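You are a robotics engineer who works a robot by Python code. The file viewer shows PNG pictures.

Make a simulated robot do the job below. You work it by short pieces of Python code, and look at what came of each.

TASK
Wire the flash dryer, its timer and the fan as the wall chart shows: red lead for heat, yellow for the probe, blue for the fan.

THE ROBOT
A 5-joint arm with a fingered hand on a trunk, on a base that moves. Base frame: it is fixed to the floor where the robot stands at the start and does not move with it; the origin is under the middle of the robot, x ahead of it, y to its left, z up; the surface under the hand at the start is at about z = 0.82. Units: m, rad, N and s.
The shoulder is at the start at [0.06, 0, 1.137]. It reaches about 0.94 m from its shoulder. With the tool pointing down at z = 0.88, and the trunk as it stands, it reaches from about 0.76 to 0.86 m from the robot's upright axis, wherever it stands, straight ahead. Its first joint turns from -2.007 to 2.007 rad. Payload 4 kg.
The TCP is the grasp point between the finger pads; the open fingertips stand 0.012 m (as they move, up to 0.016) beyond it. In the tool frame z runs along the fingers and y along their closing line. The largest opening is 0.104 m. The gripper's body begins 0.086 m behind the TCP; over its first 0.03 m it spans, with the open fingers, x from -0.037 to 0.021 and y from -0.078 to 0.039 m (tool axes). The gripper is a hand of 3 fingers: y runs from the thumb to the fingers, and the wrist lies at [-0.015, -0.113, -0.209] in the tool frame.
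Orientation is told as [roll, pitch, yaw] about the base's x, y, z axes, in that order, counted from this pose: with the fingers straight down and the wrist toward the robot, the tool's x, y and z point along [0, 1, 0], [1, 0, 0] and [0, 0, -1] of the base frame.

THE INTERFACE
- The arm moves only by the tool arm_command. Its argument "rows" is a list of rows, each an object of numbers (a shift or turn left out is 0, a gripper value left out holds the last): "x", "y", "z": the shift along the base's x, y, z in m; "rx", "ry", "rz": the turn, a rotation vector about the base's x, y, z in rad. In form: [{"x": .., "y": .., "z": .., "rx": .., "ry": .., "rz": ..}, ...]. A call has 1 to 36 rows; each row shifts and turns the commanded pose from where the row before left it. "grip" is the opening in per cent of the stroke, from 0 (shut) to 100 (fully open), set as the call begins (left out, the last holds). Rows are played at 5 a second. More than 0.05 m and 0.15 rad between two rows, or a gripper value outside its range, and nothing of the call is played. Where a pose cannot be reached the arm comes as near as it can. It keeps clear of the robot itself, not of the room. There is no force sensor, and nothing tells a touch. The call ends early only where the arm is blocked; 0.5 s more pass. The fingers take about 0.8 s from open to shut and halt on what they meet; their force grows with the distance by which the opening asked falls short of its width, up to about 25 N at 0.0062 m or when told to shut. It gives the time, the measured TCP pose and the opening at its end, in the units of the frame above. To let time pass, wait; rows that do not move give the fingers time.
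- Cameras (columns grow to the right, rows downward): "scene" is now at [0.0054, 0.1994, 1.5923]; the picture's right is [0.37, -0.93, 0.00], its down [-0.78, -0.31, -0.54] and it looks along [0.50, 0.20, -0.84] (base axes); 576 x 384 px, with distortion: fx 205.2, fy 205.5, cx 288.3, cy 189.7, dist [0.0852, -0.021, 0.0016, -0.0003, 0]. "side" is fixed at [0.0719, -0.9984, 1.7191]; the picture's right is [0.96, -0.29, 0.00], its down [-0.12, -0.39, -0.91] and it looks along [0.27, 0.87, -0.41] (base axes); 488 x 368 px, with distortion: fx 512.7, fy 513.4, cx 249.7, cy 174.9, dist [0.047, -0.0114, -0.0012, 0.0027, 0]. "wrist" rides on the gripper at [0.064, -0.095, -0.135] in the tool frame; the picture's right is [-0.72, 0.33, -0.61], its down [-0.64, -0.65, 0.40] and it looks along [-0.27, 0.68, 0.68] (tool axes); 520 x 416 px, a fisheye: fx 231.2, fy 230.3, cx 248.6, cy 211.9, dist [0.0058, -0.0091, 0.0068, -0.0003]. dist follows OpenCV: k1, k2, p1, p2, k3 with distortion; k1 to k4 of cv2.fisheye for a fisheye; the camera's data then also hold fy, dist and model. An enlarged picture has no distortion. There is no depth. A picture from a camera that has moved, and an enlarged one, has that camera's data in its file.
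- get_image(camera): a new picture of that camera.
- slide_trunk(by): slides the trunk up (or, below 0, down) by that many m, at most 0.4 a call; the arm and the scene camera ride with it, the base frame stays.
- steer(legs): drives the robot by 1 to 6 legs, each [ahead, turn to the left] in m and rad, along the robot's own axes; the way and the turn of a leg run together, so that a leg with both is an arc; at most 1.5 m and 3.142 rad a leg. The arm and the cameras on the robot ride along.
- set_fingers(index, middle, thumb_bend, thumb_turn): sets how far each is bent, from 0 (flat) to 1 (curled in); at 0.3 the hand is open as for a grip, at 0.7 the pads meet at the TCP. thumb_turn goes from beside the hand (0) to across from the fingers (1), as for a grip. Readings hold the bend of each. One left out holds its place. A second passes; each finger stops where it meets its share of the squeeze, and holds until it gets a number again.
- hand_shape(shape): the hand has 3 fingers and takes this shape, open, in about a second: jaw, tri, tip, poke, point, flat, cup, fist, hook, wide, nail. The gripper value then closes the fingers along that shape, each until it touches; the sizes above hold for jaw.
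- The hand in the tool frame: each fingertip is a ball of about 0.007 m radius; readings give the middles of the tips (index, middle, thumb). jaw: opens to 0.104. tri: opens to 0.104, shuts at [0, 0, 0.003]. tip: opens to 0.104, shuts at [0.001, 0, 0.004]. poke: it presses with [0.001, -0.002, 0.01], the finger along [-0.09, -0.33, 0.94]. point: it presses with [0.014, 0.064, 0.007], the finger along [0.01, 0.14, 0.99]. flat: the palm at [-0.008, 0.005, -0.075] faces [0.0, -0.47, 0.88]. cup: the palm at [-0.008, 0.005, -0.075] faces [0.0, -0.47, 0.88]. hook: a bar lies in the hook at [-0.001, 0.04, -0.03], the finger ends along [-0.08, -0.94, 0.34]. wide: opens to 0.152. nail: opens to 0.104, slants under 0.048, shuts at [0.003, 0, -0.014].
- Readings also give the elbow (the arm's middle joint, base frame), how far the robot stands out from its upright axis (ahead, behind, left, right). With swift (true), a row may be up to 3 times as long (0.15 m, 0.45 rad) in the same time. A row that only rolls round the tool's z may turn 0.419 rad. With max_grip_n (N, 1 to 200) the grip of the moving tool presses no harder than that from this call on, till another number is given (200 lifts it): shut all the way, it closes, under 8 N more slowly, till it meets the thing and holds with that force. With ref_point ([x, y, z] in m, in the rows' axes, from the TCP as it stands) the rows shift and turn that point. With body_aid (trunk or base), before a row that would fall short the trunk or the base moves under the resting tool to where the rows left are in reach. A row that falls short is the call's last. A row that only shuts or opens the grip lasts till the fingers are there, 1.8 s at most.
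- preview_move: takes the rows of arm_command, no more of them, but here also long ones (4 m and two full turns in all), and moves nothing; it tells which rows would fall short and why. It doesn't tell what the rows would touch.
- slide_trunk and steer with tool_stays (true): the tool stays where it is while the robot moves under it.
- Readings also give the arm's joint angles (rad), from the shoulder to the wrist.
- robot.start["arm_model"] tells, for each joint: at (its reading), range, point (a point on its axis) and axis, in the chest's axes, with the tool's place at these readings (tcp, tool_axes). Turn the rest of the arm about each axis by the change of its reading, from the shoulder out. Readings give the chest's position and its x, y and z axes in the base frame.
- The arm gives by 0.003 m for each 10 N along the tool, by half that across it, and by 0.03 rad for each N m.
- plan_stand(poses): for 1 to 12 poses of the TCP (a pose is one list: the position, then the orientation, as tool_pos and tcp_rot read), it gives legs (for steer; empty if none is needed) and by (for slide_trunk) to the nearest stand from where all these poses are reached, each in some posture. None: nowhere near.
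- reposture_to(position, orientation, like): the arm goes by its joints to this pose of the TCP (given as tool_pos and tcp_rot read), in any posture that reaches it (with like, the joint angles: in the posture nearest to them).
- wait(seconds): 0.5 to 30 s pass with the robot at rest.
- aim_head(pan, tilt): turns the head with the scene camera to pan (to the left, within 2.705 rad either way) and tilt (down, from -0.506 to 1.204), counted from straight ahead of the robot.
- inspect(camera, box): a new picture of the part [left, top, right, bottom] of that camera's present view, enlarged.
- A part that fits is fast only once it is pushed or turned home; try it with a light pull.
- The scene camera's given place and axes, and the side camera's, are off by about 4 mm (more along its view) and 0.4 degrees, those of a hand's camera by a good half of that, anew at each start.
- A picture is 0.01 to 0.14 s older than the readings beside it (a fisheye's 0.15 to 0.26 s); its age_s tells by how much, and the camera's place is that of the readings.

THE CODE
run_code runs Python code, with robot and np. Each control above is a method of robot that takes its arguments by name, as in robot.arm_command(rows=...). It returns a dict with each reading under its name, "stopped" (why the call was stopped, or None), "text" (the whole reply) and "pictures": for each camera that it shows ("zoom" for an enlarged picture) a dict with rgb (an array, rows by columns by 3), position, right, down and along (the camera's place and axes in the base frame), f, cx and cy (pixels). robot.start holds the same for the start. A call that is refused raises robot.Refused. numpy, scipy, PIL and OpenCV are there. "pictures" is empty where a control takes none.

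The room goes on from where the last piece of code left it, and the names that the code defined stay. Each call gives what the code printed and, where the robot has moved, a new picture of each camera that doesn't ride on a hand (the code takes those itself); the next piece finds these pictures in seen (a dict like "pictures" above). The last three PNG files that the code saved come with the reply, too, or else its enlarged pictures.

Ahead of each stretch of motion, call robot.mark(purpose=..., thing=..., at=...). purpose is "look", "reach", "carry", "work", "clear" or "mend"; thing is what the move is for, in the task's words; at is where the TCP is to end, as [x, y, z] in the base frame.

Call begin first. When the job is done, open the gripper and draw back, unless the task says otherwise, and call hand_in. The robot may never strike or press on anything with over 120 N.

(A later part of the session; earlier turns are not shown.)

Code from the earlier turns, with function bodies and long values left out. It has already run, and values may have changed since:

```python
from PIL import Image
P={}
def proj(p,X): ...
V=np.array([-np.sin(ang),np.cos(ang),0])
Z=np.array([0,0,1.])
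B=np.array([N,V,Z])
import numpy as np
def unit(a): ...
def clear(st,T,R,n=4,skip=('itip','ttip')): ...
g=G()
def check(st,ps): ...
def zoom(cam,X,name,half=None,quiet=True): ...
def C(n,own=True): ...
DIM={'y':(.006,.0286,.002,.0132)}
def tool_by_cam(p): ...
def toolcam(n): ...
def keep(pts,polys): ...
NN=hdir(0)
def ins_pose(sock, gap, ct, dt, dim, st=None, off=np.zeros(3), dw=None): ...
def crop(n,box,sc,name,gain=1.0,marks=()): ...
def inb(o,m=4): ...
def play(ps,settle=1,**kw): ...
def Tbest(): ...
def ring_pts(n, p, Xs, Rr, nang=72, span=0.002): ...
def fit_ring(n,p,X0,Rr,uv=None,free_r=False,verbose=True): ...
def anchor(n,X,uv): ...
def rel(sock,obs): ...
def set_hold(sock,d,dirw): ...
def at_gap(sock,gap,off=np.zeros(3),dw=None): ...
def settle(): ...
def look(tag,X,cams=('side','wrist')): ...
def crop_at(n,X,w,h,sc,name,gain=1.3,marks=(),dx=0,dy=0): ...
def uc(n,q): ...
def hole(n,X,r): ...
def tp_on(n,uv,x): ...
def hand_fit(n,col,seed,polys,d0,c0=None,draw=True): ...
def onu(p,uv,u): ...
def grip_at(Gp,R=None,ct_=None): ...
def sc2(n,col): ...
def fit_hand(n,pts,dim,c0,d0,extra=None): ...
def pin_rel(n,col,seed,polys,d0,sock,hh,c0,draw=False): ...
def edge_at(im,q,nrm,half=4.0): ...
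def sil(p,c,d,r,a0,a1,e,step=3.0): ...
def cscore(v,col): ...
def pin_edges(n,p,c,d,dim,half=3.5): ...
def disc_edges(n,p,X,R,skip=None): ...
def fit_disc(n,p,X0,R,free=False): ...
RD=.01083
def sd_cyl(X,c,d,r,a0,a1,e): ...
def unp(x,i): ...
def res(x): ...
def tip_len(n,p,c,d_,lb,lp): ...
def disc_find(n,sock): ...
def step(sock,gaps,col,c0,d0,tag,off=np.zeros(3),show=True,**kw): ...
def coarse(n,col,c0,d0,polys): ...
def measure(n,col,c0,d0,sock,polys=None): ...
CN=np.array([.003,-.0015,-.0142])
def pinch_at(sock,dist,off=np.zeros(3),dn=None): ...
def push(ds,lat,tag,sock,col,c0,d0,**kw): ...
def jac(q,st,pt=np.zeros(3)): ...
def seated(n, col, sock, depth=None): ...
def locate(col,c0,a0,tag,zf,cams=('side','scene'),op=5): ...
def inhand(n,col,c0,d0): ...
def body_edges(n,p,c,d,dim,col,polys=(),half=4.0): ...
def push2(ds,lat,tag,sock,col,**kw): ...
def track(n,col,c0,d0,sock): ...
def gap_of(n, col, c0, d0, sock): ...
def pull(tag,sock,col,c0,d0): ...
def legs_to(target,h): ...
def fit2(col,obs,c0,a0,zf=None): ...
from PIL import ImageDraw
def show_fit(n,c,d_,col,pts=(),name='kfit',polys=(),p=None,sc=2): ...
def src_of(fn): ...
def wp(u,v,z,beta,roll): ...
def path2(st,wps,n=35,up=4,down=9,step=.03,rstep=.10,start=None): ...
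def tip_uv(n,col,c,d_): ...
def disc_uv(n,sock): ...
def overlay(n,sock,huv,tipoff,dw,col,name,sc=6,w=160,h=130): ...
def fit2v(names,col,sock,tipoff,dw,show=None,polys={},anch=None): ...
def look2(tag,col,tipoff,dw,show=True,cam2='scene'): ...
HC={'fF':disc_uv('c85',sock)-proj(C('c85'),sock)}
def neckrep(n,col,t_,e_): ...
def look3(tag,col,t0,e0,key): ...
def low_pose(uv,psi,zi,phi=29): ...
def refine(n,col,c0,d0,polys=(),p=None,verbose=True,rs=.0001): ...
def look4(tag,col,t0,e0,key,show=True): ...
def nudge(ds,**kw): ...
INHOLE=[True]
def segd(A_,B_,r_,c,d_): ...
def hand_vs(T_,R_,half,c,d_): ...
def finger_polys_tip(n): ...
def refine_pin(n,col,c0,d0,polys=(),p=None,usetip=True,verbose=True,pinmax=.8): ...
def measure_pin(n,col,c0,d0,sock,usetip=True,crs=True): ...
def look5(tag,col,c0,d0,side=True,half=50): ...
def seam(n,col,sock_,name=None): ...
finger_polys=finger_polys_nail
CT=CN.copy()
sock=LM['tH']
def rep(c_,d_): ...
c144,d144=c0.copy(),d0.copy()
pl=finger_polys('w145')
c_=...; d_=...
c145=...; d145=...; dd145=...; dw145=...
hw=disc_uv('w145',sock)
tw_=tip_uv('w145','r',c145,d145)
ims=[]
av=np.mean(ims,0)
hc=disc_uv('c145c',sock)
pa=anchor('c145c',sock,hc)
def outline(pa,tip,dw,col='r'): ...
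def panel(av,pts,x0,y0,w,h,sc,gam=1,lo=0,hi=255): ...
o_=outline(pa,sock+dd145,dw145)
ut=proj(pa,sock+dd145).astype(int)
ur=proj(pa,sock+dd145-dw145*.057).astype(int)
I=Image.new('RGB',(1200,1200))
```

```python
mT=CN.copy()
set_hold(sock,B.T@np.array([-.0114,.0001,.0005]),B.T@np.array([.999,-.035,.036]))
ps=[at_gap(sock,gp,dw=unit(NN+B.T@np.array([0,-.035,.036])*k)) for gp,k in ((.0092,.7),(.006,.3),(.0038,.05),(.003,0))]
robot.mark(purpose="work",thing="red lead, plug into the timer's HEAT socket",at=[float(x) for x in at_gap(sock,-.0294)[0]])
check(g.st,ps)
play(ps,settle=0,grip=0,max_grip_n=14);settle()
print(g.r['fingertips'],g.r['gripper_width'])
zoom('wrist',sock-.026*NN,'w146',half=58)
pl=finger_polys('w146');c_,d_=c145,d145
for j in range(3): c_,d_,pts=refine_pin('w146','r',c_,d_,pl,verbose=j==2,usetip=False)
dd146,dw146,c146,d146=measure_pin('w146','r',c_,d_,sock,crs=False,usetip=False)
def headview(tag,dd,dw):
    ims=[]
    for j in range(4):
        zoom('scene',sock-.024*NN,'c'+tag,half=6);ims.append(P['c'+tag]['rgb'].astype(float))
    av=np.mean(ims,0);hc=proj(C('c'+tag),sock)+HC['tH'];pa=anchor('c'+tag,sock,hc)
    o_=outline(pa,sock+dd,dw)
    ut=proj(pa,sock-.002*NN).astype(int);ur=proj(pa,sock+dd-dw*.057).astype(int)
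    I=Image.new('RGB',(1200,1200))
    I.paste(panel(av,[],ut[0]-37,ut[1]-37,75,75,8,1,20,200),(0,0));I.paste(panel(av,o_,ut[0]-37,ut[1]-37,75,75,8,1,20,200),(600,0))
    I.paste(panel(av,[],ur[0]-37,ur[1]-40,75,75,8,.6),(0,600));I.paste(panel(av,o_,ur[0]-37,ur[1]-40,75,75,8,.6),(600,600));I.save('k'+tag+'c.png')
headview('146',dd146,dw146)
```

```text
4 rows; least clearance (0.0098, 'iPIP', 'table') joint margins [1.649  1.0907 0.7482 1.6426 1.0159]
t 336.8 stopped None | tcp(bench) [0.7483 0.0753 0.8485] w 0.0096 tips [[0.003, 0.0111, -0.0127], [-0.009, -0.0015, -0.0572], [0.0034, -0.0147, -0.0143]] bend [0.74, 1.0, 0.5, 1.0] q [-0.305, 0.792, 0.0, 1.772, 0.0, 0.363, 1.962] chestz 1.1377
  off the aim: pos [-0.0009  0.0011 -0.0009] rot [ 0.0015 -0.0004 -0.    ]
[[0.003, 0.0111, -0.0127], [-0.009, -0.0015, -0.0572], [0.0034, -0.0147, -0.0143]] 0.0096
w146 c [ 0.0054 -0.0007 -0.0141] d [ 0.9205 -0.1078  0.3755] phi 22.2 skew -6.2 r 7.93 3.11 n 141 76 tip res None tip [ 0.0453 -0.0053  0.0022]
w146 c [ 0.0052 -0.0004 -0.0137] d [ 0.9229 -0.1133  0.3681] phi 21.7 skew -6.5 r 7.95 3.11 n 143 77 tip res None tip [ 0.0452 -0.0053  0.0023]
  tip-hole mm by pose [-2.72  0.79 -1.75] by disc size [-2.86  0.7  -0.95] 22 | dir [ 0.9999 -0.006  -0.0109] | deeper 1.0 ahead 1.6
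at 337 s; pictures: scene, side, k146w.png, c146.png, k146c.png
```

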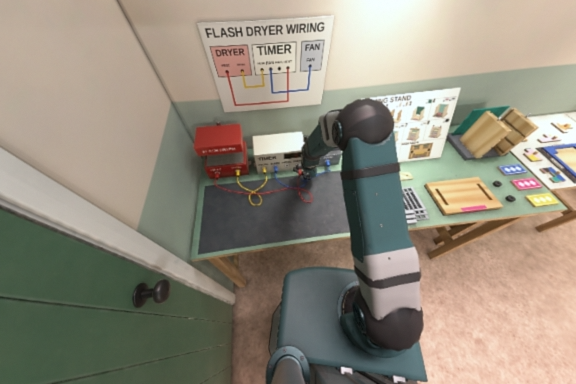

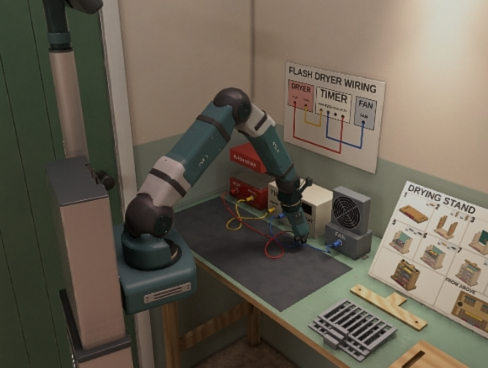

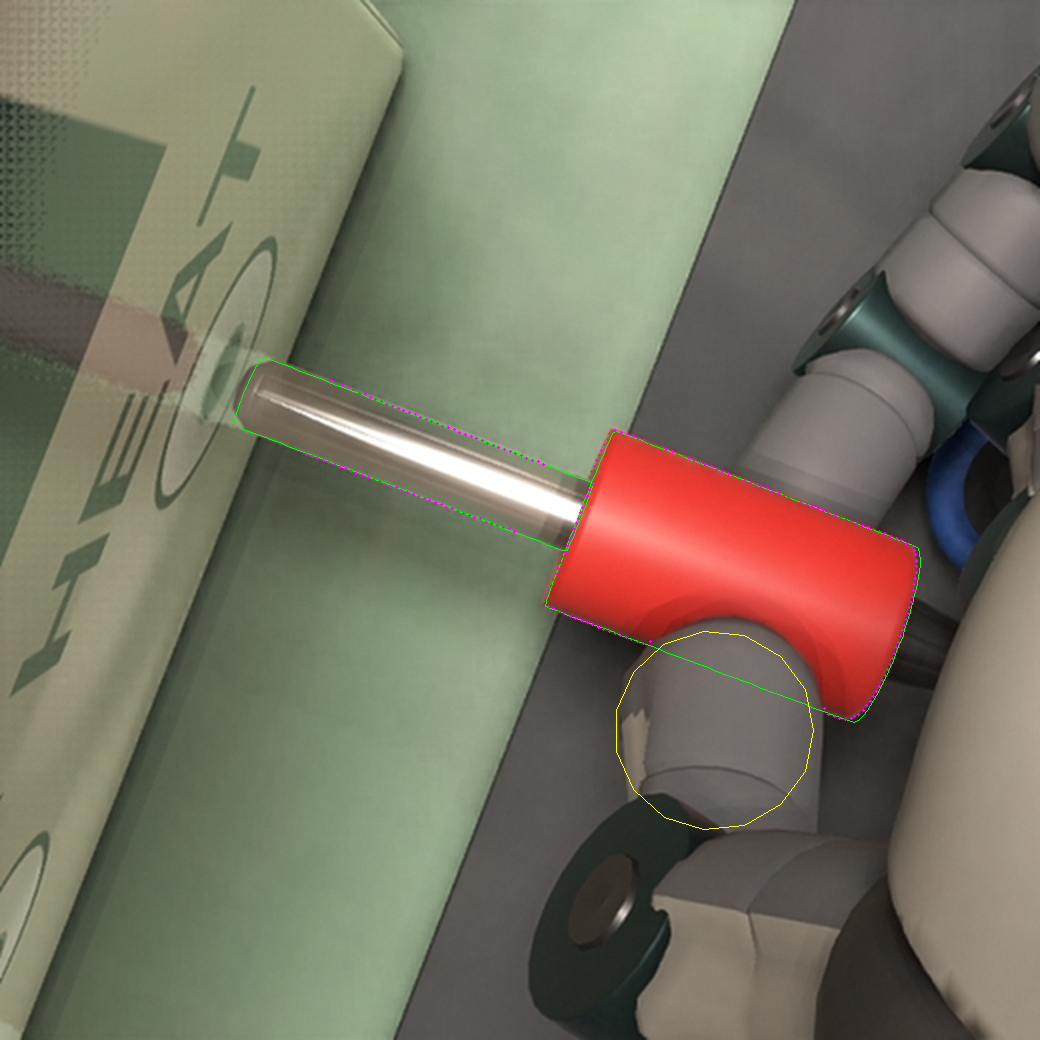

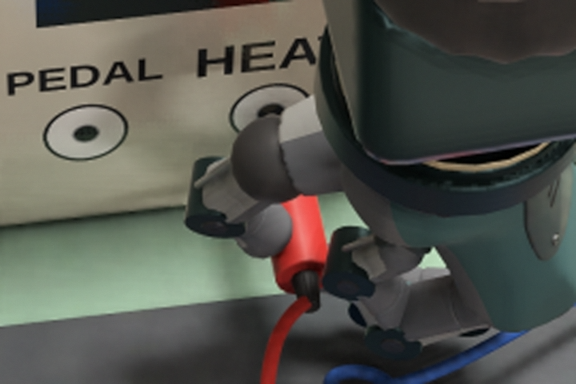

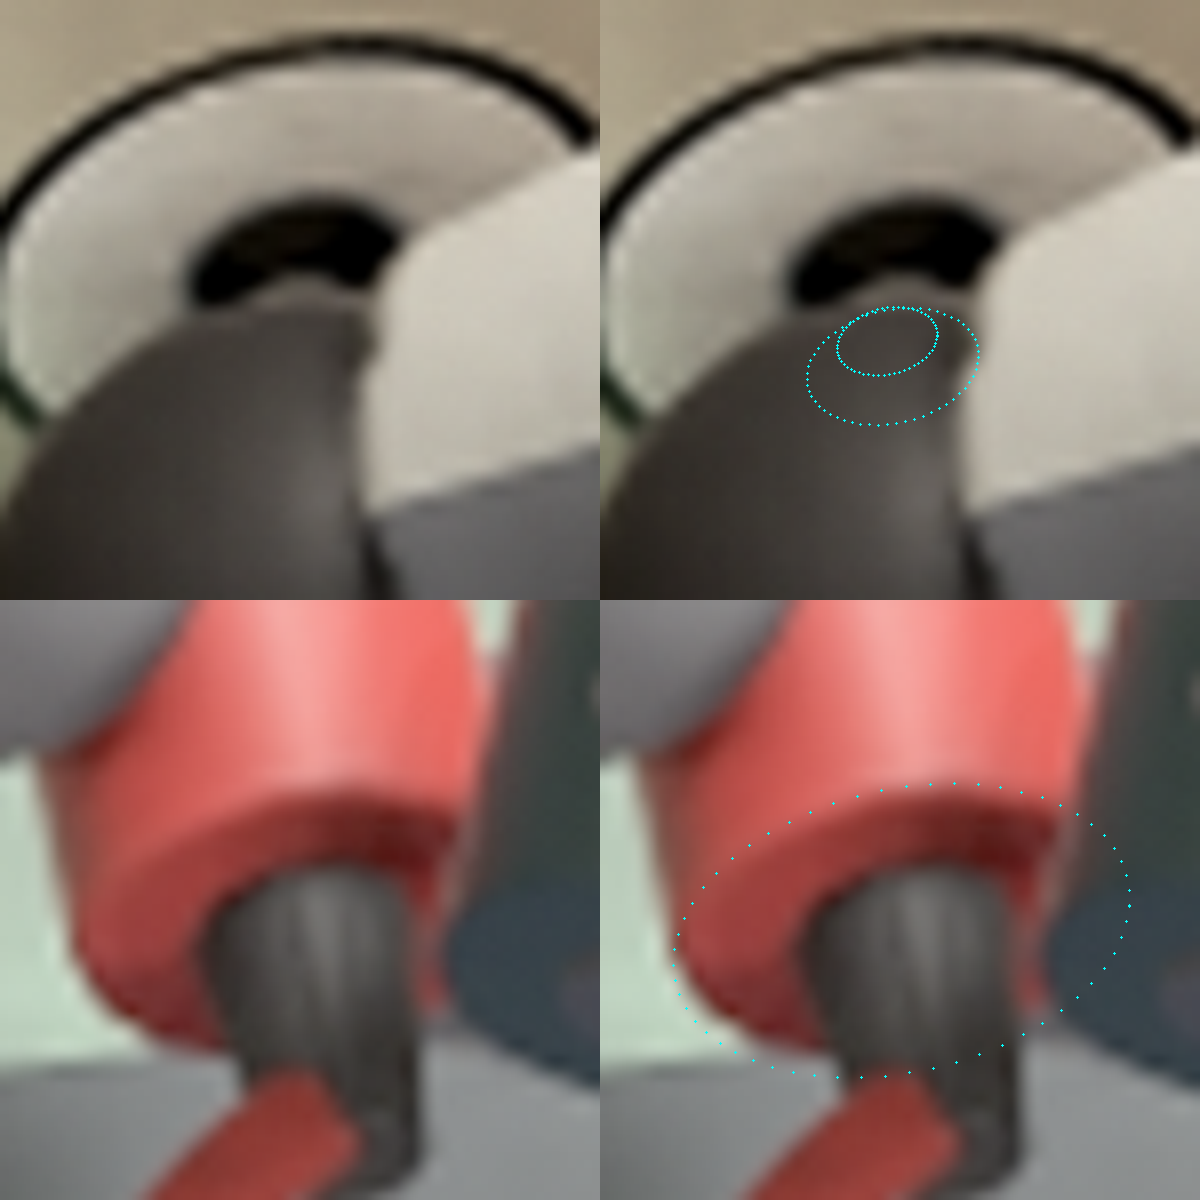

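```python
set_hold(sock,B.T@np.array([-.0027,.0004,.0003]),B.T@np.array([1,-.007,.006]))
ps=[at_gap(sock,gp) for gp in (.0015,0,-.0015,-.0035,-.006,-.009,-.012,-.014)]
play(ps,settle=0);settle()
c147,d147=look5('147','r',c146,d146,side=False)
```

```text
t 339.4 stopped None | tcp(bench) [0.7633 0.0741 0.8493] w 0.0097 tips [[0.003, 0.0111, -0.0127], [-0.009, -0.0015, -0.0572], [0.002, -0.0138, -0.0154]] bend [0.74, 1.0, 0.5, 1.0] q [-0.3, 0.82, 0.0, 1.703, 0.0, 0.412, 1.95] chestz 1.1377
  off the aim: pos [-0.0025  0.0005 -0.    ] rot [ 0.0005  0.0026 -0.0038]
[[0.0052, 0.0109, -0.0129], [-0.009, -0.0015, -0.0572], [0.002, -0.0138, -0.0154]] 0.009 arm off [-2.6  0.8 -0.1]
coarse 7
front-panel [-18.32  -0.54  -0.16] rear [-46.15  -1.18   1.16] dir [ 0.9986  0.0231 -0.0473] r 7.87 165
  in hand c [ 0.0051 -0.0011 -0.0152] d [ 0.91   -0.1132  0.399 ] deeper 1.6 ahead 0.9 | tips mid - hole [-33.2   0.5  -0.3] cmd pinch [-31.8   0.7   0.4] [(0.0114, 'iPIP', 'table'), (0.0169, 'iDIP', 'table')]
at 340 s; pictures: scene, side, w147.png, k147w.png
```

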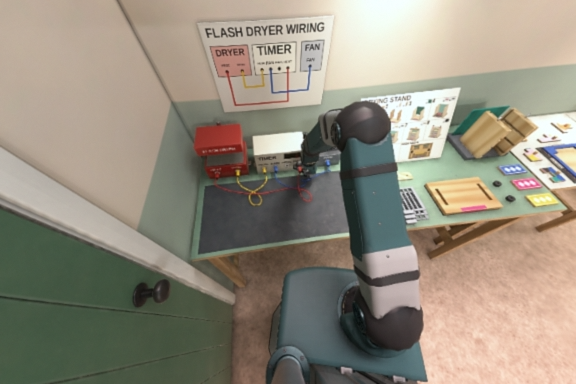

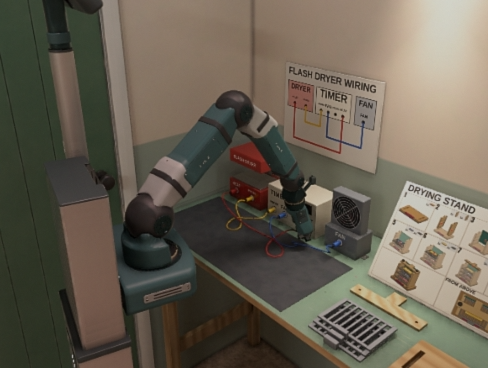

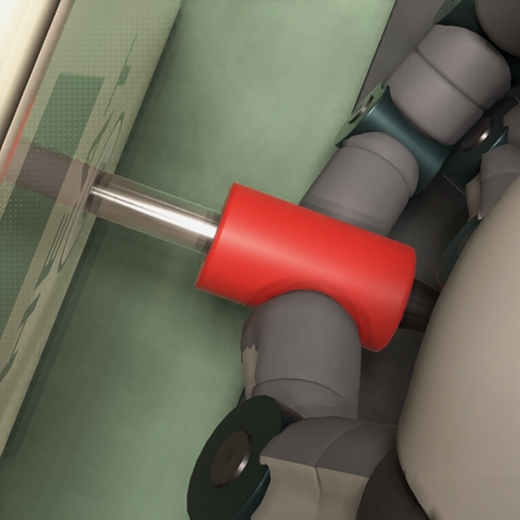

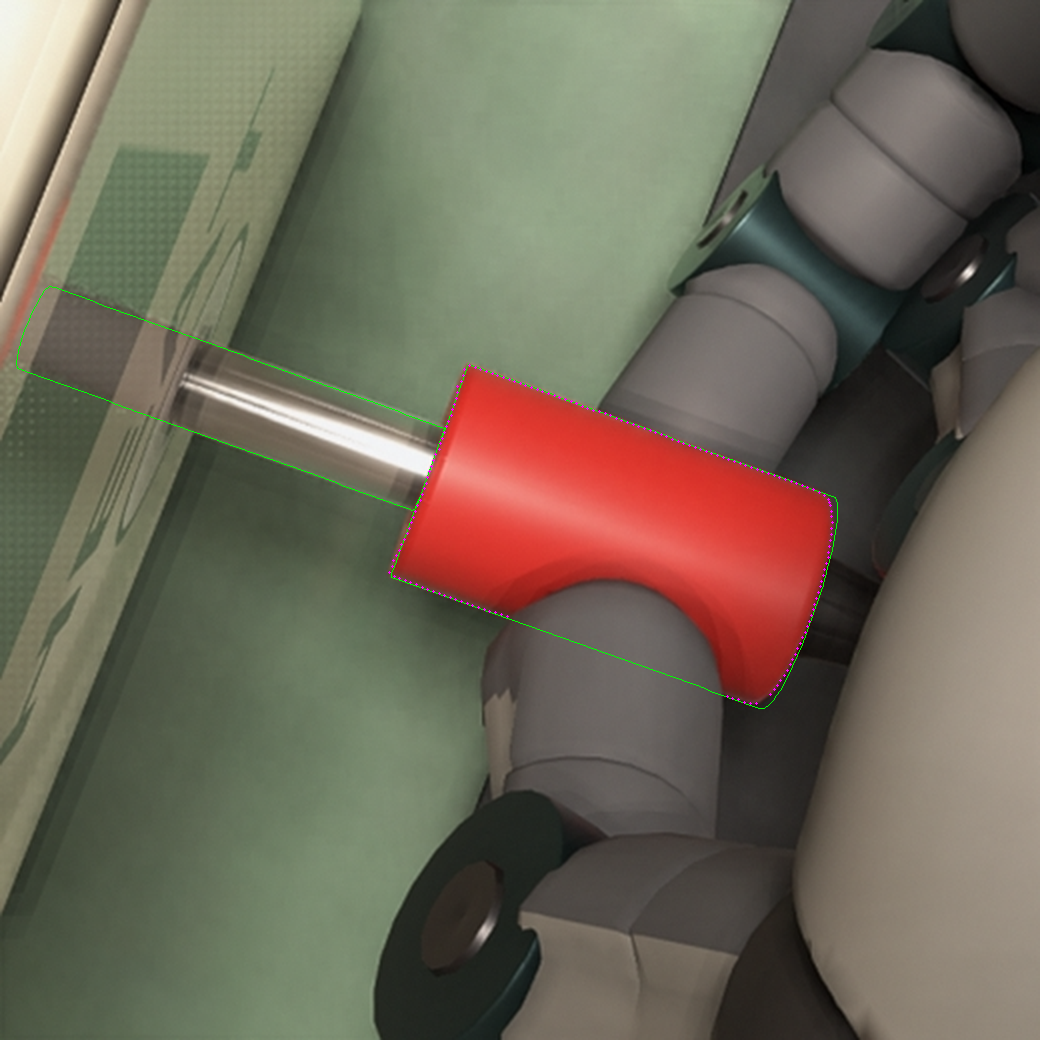

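```python
def headview2(tag,front,dw=None,side=False):
    dw=NN if dw is None else dw
    ims=[]
    for j in range(4):
        zoom('scene',sock-.024*NN,'c'+tag,half=6);ims.append(P['c'+tag]['rgb'].astype(float))
    av=np.mean(ims,0);hc=proj(C('c'+tag),sock)+HC['tH'];pa=anchor('c'+tag,sock,hc)
    X=sock+front
    o_=outline(pa,X+dw*DIM['r'][3],dw)[120:]
    ring=np.array([proj(pa,sock+RD*(np.cos(a)*V+np.sin(a)*Z)) for a in np.linspace(0,6.28,60)]);o_=np.r_[o_,ring]
    u=proj(pa,X-dw*.010).astype(int)
    I=Image.new('RGB',(1440,1080))
    I.paste(panel(av,[],u[0]-60,u[1]-95,120,180,6,.7),(0,0));I.paste(panel(av,o_,u[0]-60,u[1]-95,120,180,6,.7),(720,0));I.save('k'+tag+'c.png')
headview2('147',-.0183*NN)
zoom('side',sock-.02*NN,'s147',half=18)
```

```text
at 340 s; pictures: c147.png, k147c.png, s147.png
```

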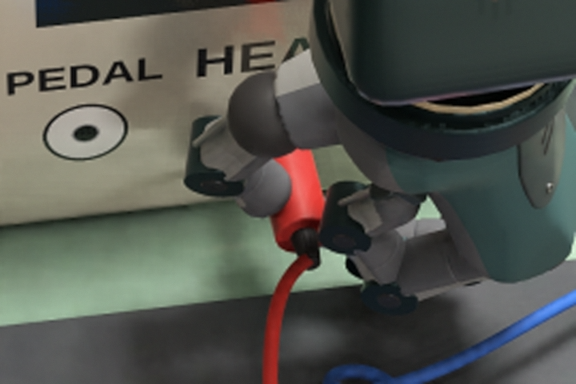

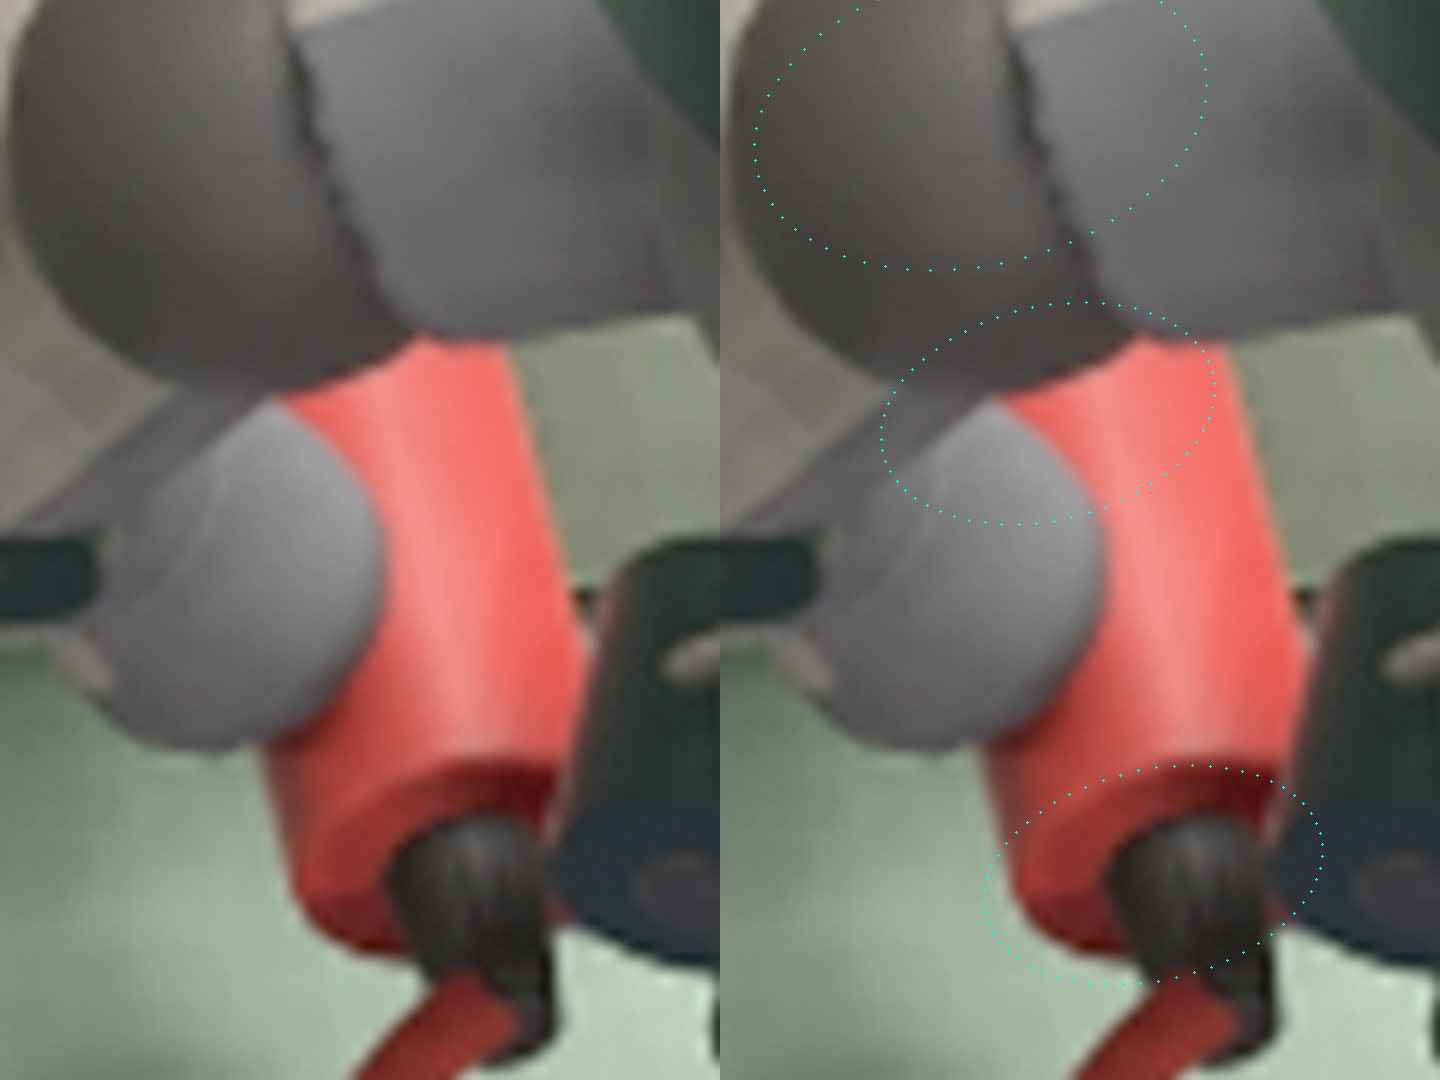

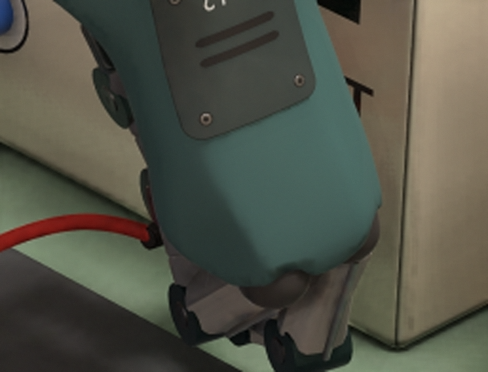

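```python
DT=g.Rc.T@NN
def bb(u,v,z): return B.T@np.array([u,v,z])*1e-3
nudge([bb(1,.8,-.3),bb(3,1.3,-.5),bb(5.5,1.5,-.6),bb(8,1.7,-.6),bb(10,1.8,-.6)],grip=0,max_grip_n=16)
def look6(tag,c0,d0):
    zoom('wrist',sock-.022*NN,'w'+tag,half=50);n='w'+tag;Tb,Rb=Tbest();g.off=Tb-g.Tc
    print(g.r['fingertips'],g.r['gripper_width'],'arm off',(B@g.off*1000).round(1),'cmd pinch',(B@(g.Tc+g.Rc@CT-sock)*1000).round(1))
    pl=finger_polys(n);c,d=c0,d0
    try:
        c,d=coarse(n,'r',c0,d0,pl)
    except Exception as e: print('coarse',e)
    for j in range(2): c,d,pts=refine(n,'r',c,d,pl)
    rep(c,d)
    cw=Tb+Rb@c;dw=Rb@d
    print('front-panel by pose',(B@(cw+dw*DIM['r'][1]/2-sock)*1000).round(1),'rear',(B@(cw-dw*DIM['r'][1]/2-sock)*1000).round(1),clear(g.st,Tb,Rb,3))
    show_fit(n,c,d,'r',pts,'k'+tag+'w',pl)
    return c,d,cw+dw*DIM['r'][1]/2-sock
c148,d148,f148=look6('148',c147,d147)
headview2('148',(f148@NN)*NN)
```

```text
t 341.1 stopped None | tcp(bench) [0.7707 0.0756 0.8495] w 0.009 tips [[0.0044, 0.0107, -0.0128], [-0.009, -0.0022, -0.059], [0.002, -0.0138, -0.0154]] bend [0.74, 1.0, 0.5, 1.0] q [-0.302, 0.84, 0.0, 1.665, 0.0, 0.431, 1.953] chestz 1.1357
  off the aim: pos [-0.0051  0.0003  0.0007] rot [ 0.0001  0.0034 -0.0042]
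[[0.0044, 0.0107, -0.0128], [-0.009, -0.0022, -0.059], [0.002, -0.0138, -0.0154]] 0.009 arm off [-4.9  0.3 -0.4] cmd pinch [-21.8   2.5  -0.2]
coarse 7
w148 c [ 0.0046 -0.0007 -0.0156] d [ 0.9317 -0.1293  0.3394] phi 20.0 skew -7.4 r 7.89 n 147 res mm 0.013 tip [ 0.045  -0.0063 -0.0008]
w148 c [ 0.0046 -0.0007 -0.0156] d [ 0.9319 -0.1301  0.3384] phi 20.0 skew -7.5 r 7.89 n 147 res mm 0.013 tip [ 0.045  -0.0064 -0.0009]
  deeper 1.9 ahead 0.7 [11.7, 13.3] world [ 0.9999 -0.0105  0.012 ]
front-panel by pose [-11.8   0.8   0.4] rear [-39.7   1.    0. ] [(0.0107, 'iPIP', 'table'), (0.0157, 'tIP', 'timer'), (0.0162, 'iDIP', 'table')]
at 342 s; pictures: scene, side, k148w.png, c148.png, k148c.png
```

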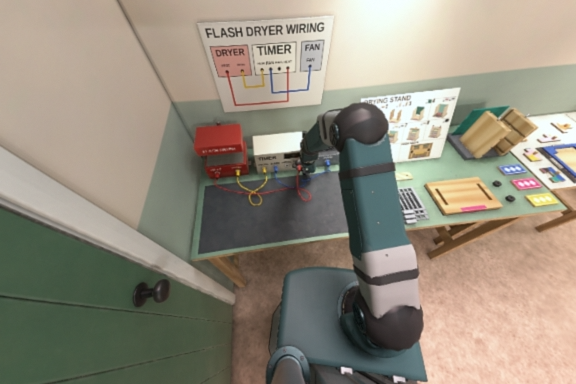

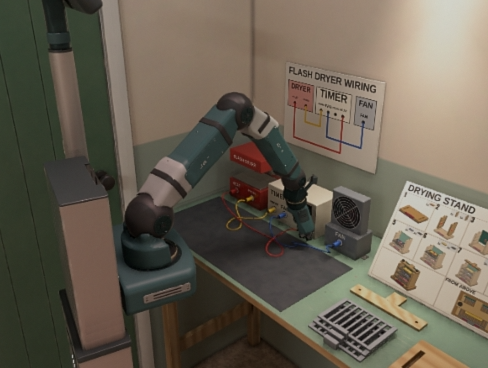

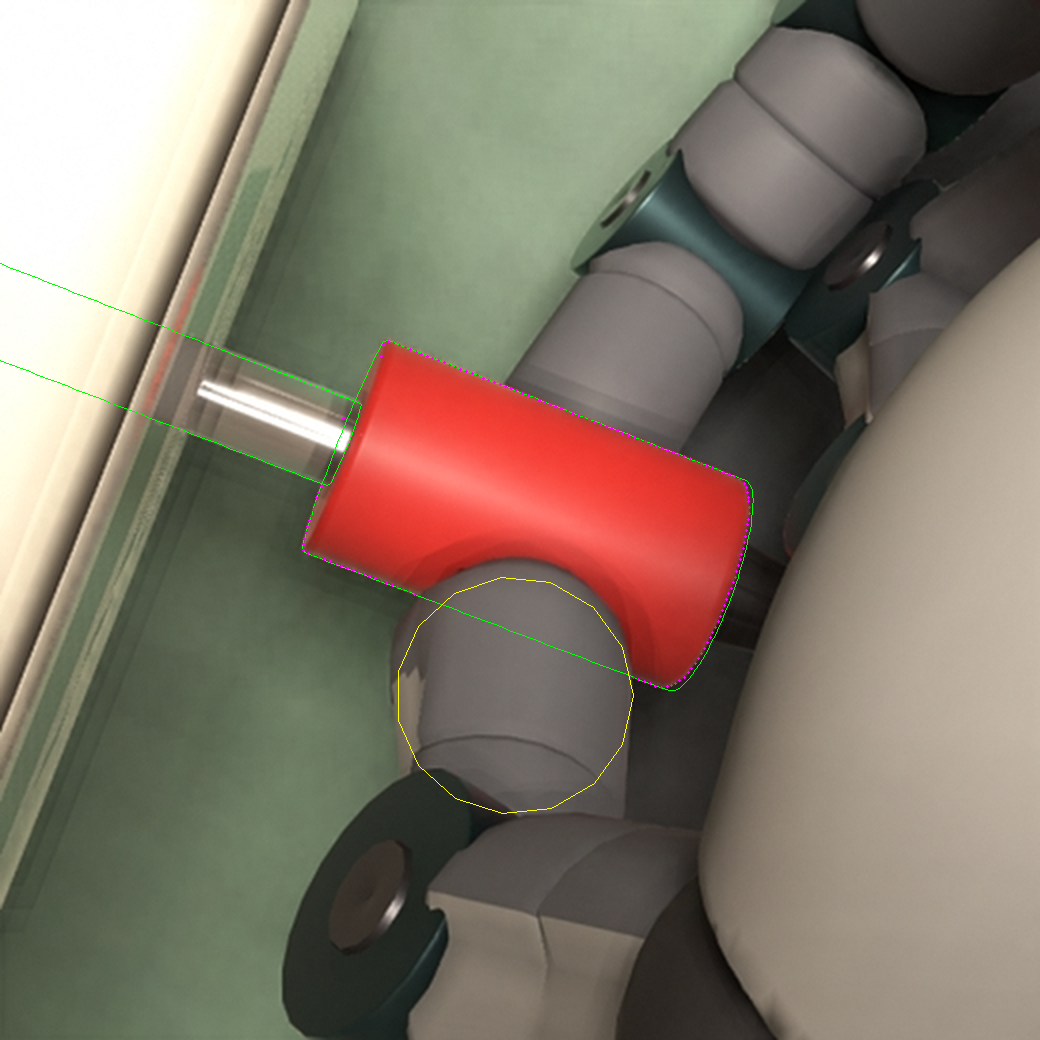

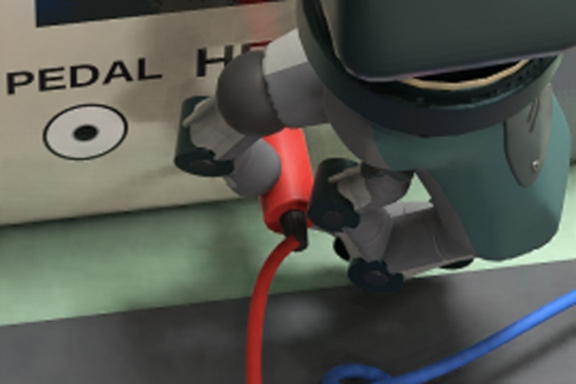

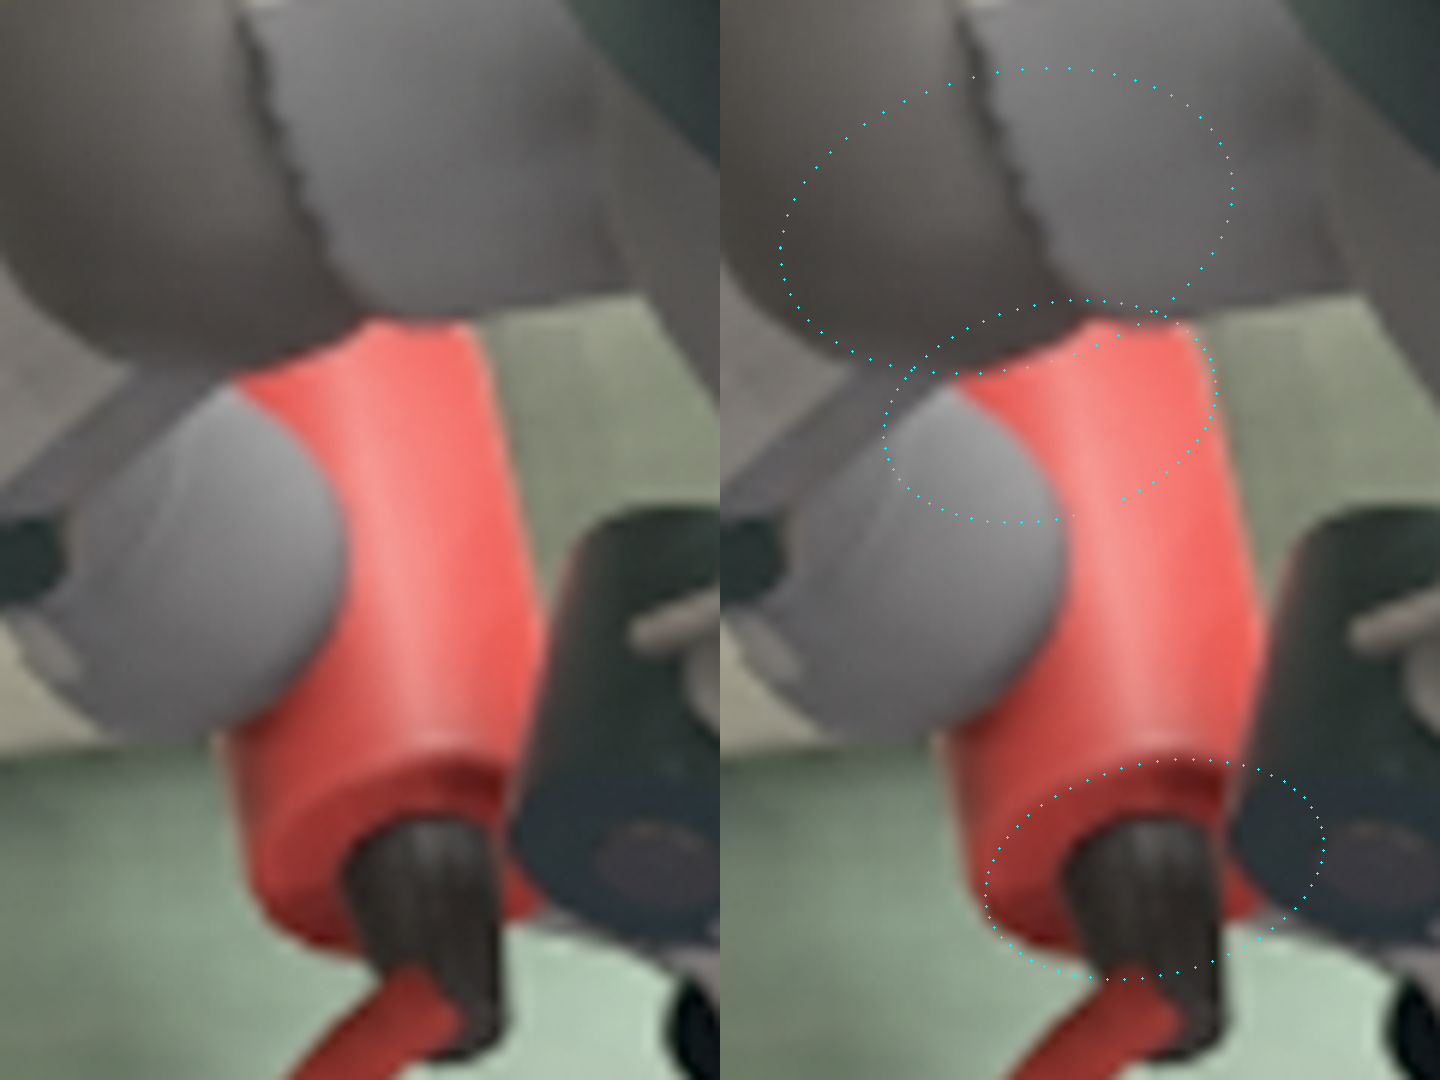

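```python
nudge([bb(1.5,-.4,0),bb(4,-.6,0),bb(6.5,-.6,0),bb(9,-.5,0),bb(11,-.4,0),bb(12.5,-.4,0)],grip=0,max_grip_n=20)
c149,d149,f149=look6('149',c148,d148)
headview2('149',(f149@NN)*NN)
```

```text
t 342.9 stopped None | tcp(bench) [0.7821 0.0748 0.8476] w 0.009 tips [[0.0037, 0.0111, -0.0137], [-0.009, -0.0022, -0.059], [0.0016, -0.0138, -0.0163]] bend [0.74, 1.0, 0.5, 1.0] q [-0.3, 0.864, 0.0, 1.614, 0.0, 0.459, 1.95] chestz 1.1357
  off the aim: pos [-0.0062 -0.0001 -0.0011] rot [ 0.0004  0.0034 -0.0042]
[[0.0037, 0.0111, -0.0137], [-0.009, -0.0022, -0.059], [0.0016, -0.0138, -0.0163]] 0.009 arm off [-6.2  0.5 -1.4] cmd pinch [-9.3  2.1 -0.2]
coarse 7
w149 c [ 0.004  -0.0006 -0.0157] d [ 0.9269 -0.1425  0.3473] phi 20.5 skew -8.2 r 7.9 n 86 res mm 0.009 tip [ 0.0441 -0.0068 -0.0007]
w149 c [ 0.004  -0.0006 -0.0157] d [ 0.9269 -0.1425  0.3473] phi 20.5 skew -8.2 r 7.9 n 86 res mm 0.009 tip [ 0.0441 -0.0068 -0.0007]
  deeper 1.2 ahead 0.9 [11.8, 13.4] world [0.9999 0.0048 0.0133]
front-panel by pose [-1.4  0.7 -0.7] rear [-29.2   0.5  -1. ] [(0.0046, 'tIP', 'timer'), (0.0097, 'iPIP', 'table'), (0.0128, 'iDIP', 'timer')]
at 343 s; pictures: scene, side, k149w.png, c149.png, k149c.png
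```

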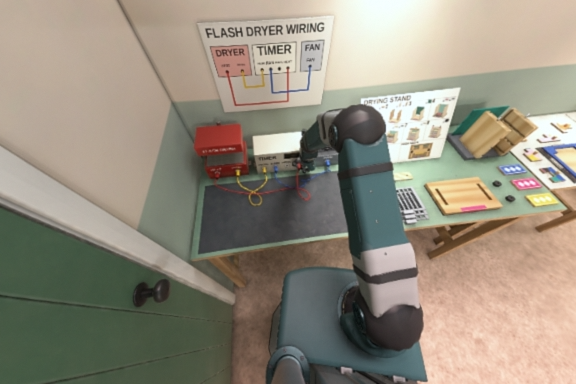

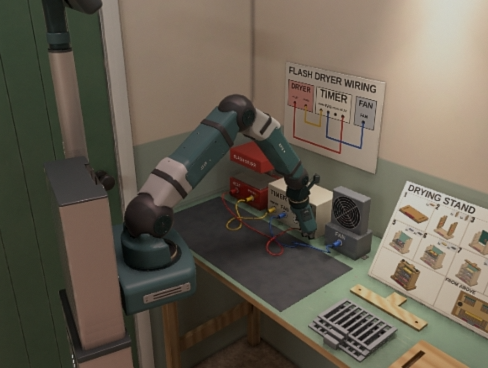

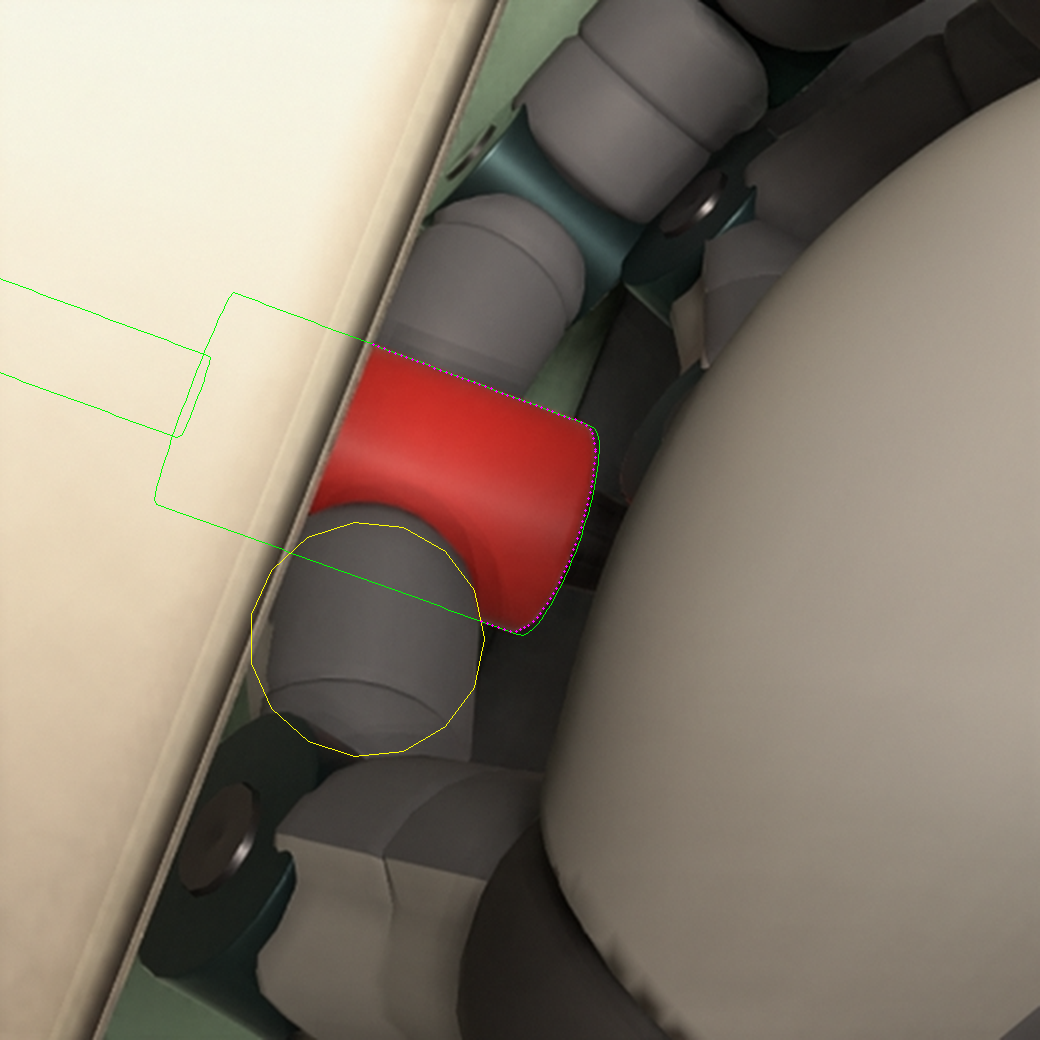

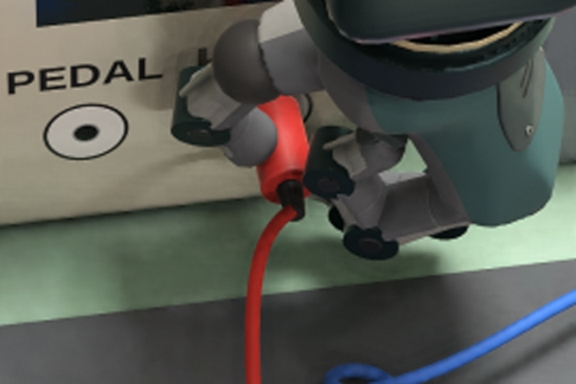

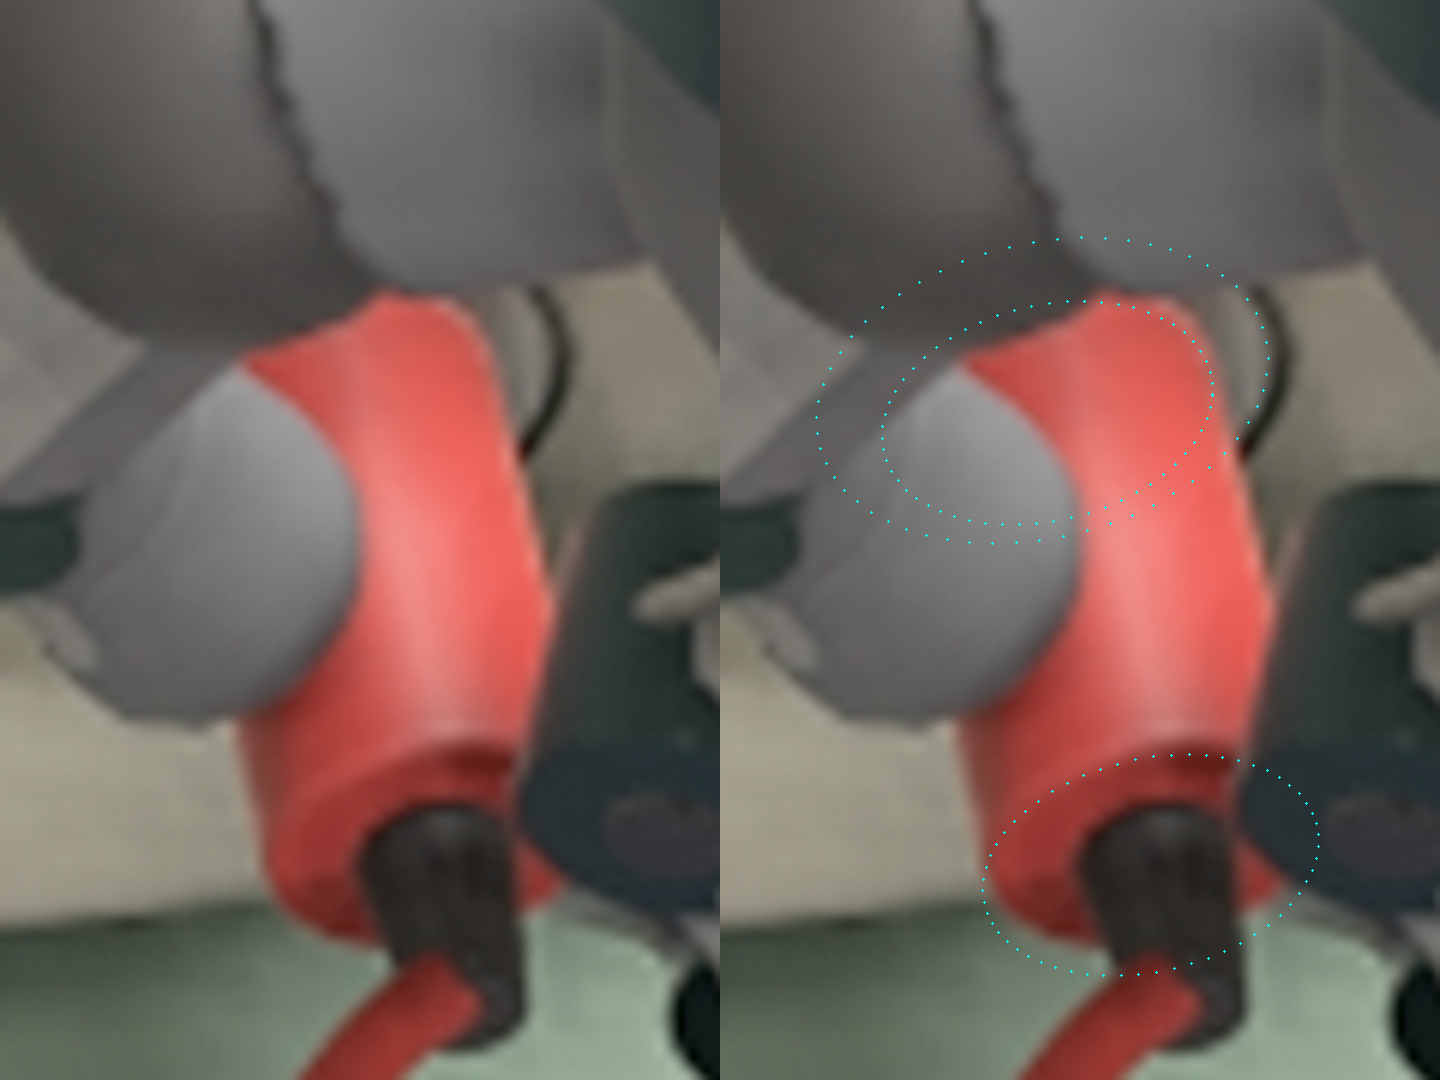

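```python
nudge([bb(1.2,.1,.2),bb(2.6,.2,.4),bb(4,.4,.5)])
c150,d150,f150=look6('150',c149,d149)
headview2('150',0*NN)
```

```text
t 344.1 stopped None | tcp(bench) [0.7839 0.0751 0.8484] w 0.0091 tips [[0.003, 0.0107, -0.0126], [-0.009, -0.0022, -0.059], [0.0008, -0.0132, -0.0168]] bend [0.74, 1.0, 0.5, 1.0] q [-0.3, 0.867, 0.0, 1.606, 0.0, 0.464, 1.953] chestz 1.1376
  off the aim: pos [-0.0084 -0.0002 -0.0008] rot [ 0.0006  0.0049 -0.0039]
[[0.003, 0.0107, -0.0126], [-0.009, -0.0022, -0.059], [0.0008, -0.0132, -0.0168]] 0.0091 arm off [-8.8  0.2 -1.2] cmd pinch [-5.3  2.5  0.3]
coarse 7
w150 c [ 0.0026 -0.0002 -0.0164] d [ 0.9269 -0.1412  0.3477] phi 20.6 skew -8.1 r 7.9 n 81 res mm 0.013 tip [ 0.0428 -0.0064 -0.0013]
w150 c [ 0.0026 -0.0002 -0.0164] d [ 0.9269 -0.1412  0.3477] phi 20.6 skew -8.1 r 7.9 n 81 res mm 0.013 tip [ 0.0428 -0.0064 -0.0013]
  deeper 2.0 ahead -0.0 [11.6, 13.1] world [0.9999 0.0043 0.0107]
front-panel by pose [-1.4  0.7 -0. ] rear [-29.3   0.5  -0.3] [(0.003, 'tIP', 'timer'), (0.0104, 'iPIP', 'table'), (0.0114, 'iDIP', 'timer')]
at 345 s; pictures: scene, side, k150w.png, c150.png, k150c.png
```

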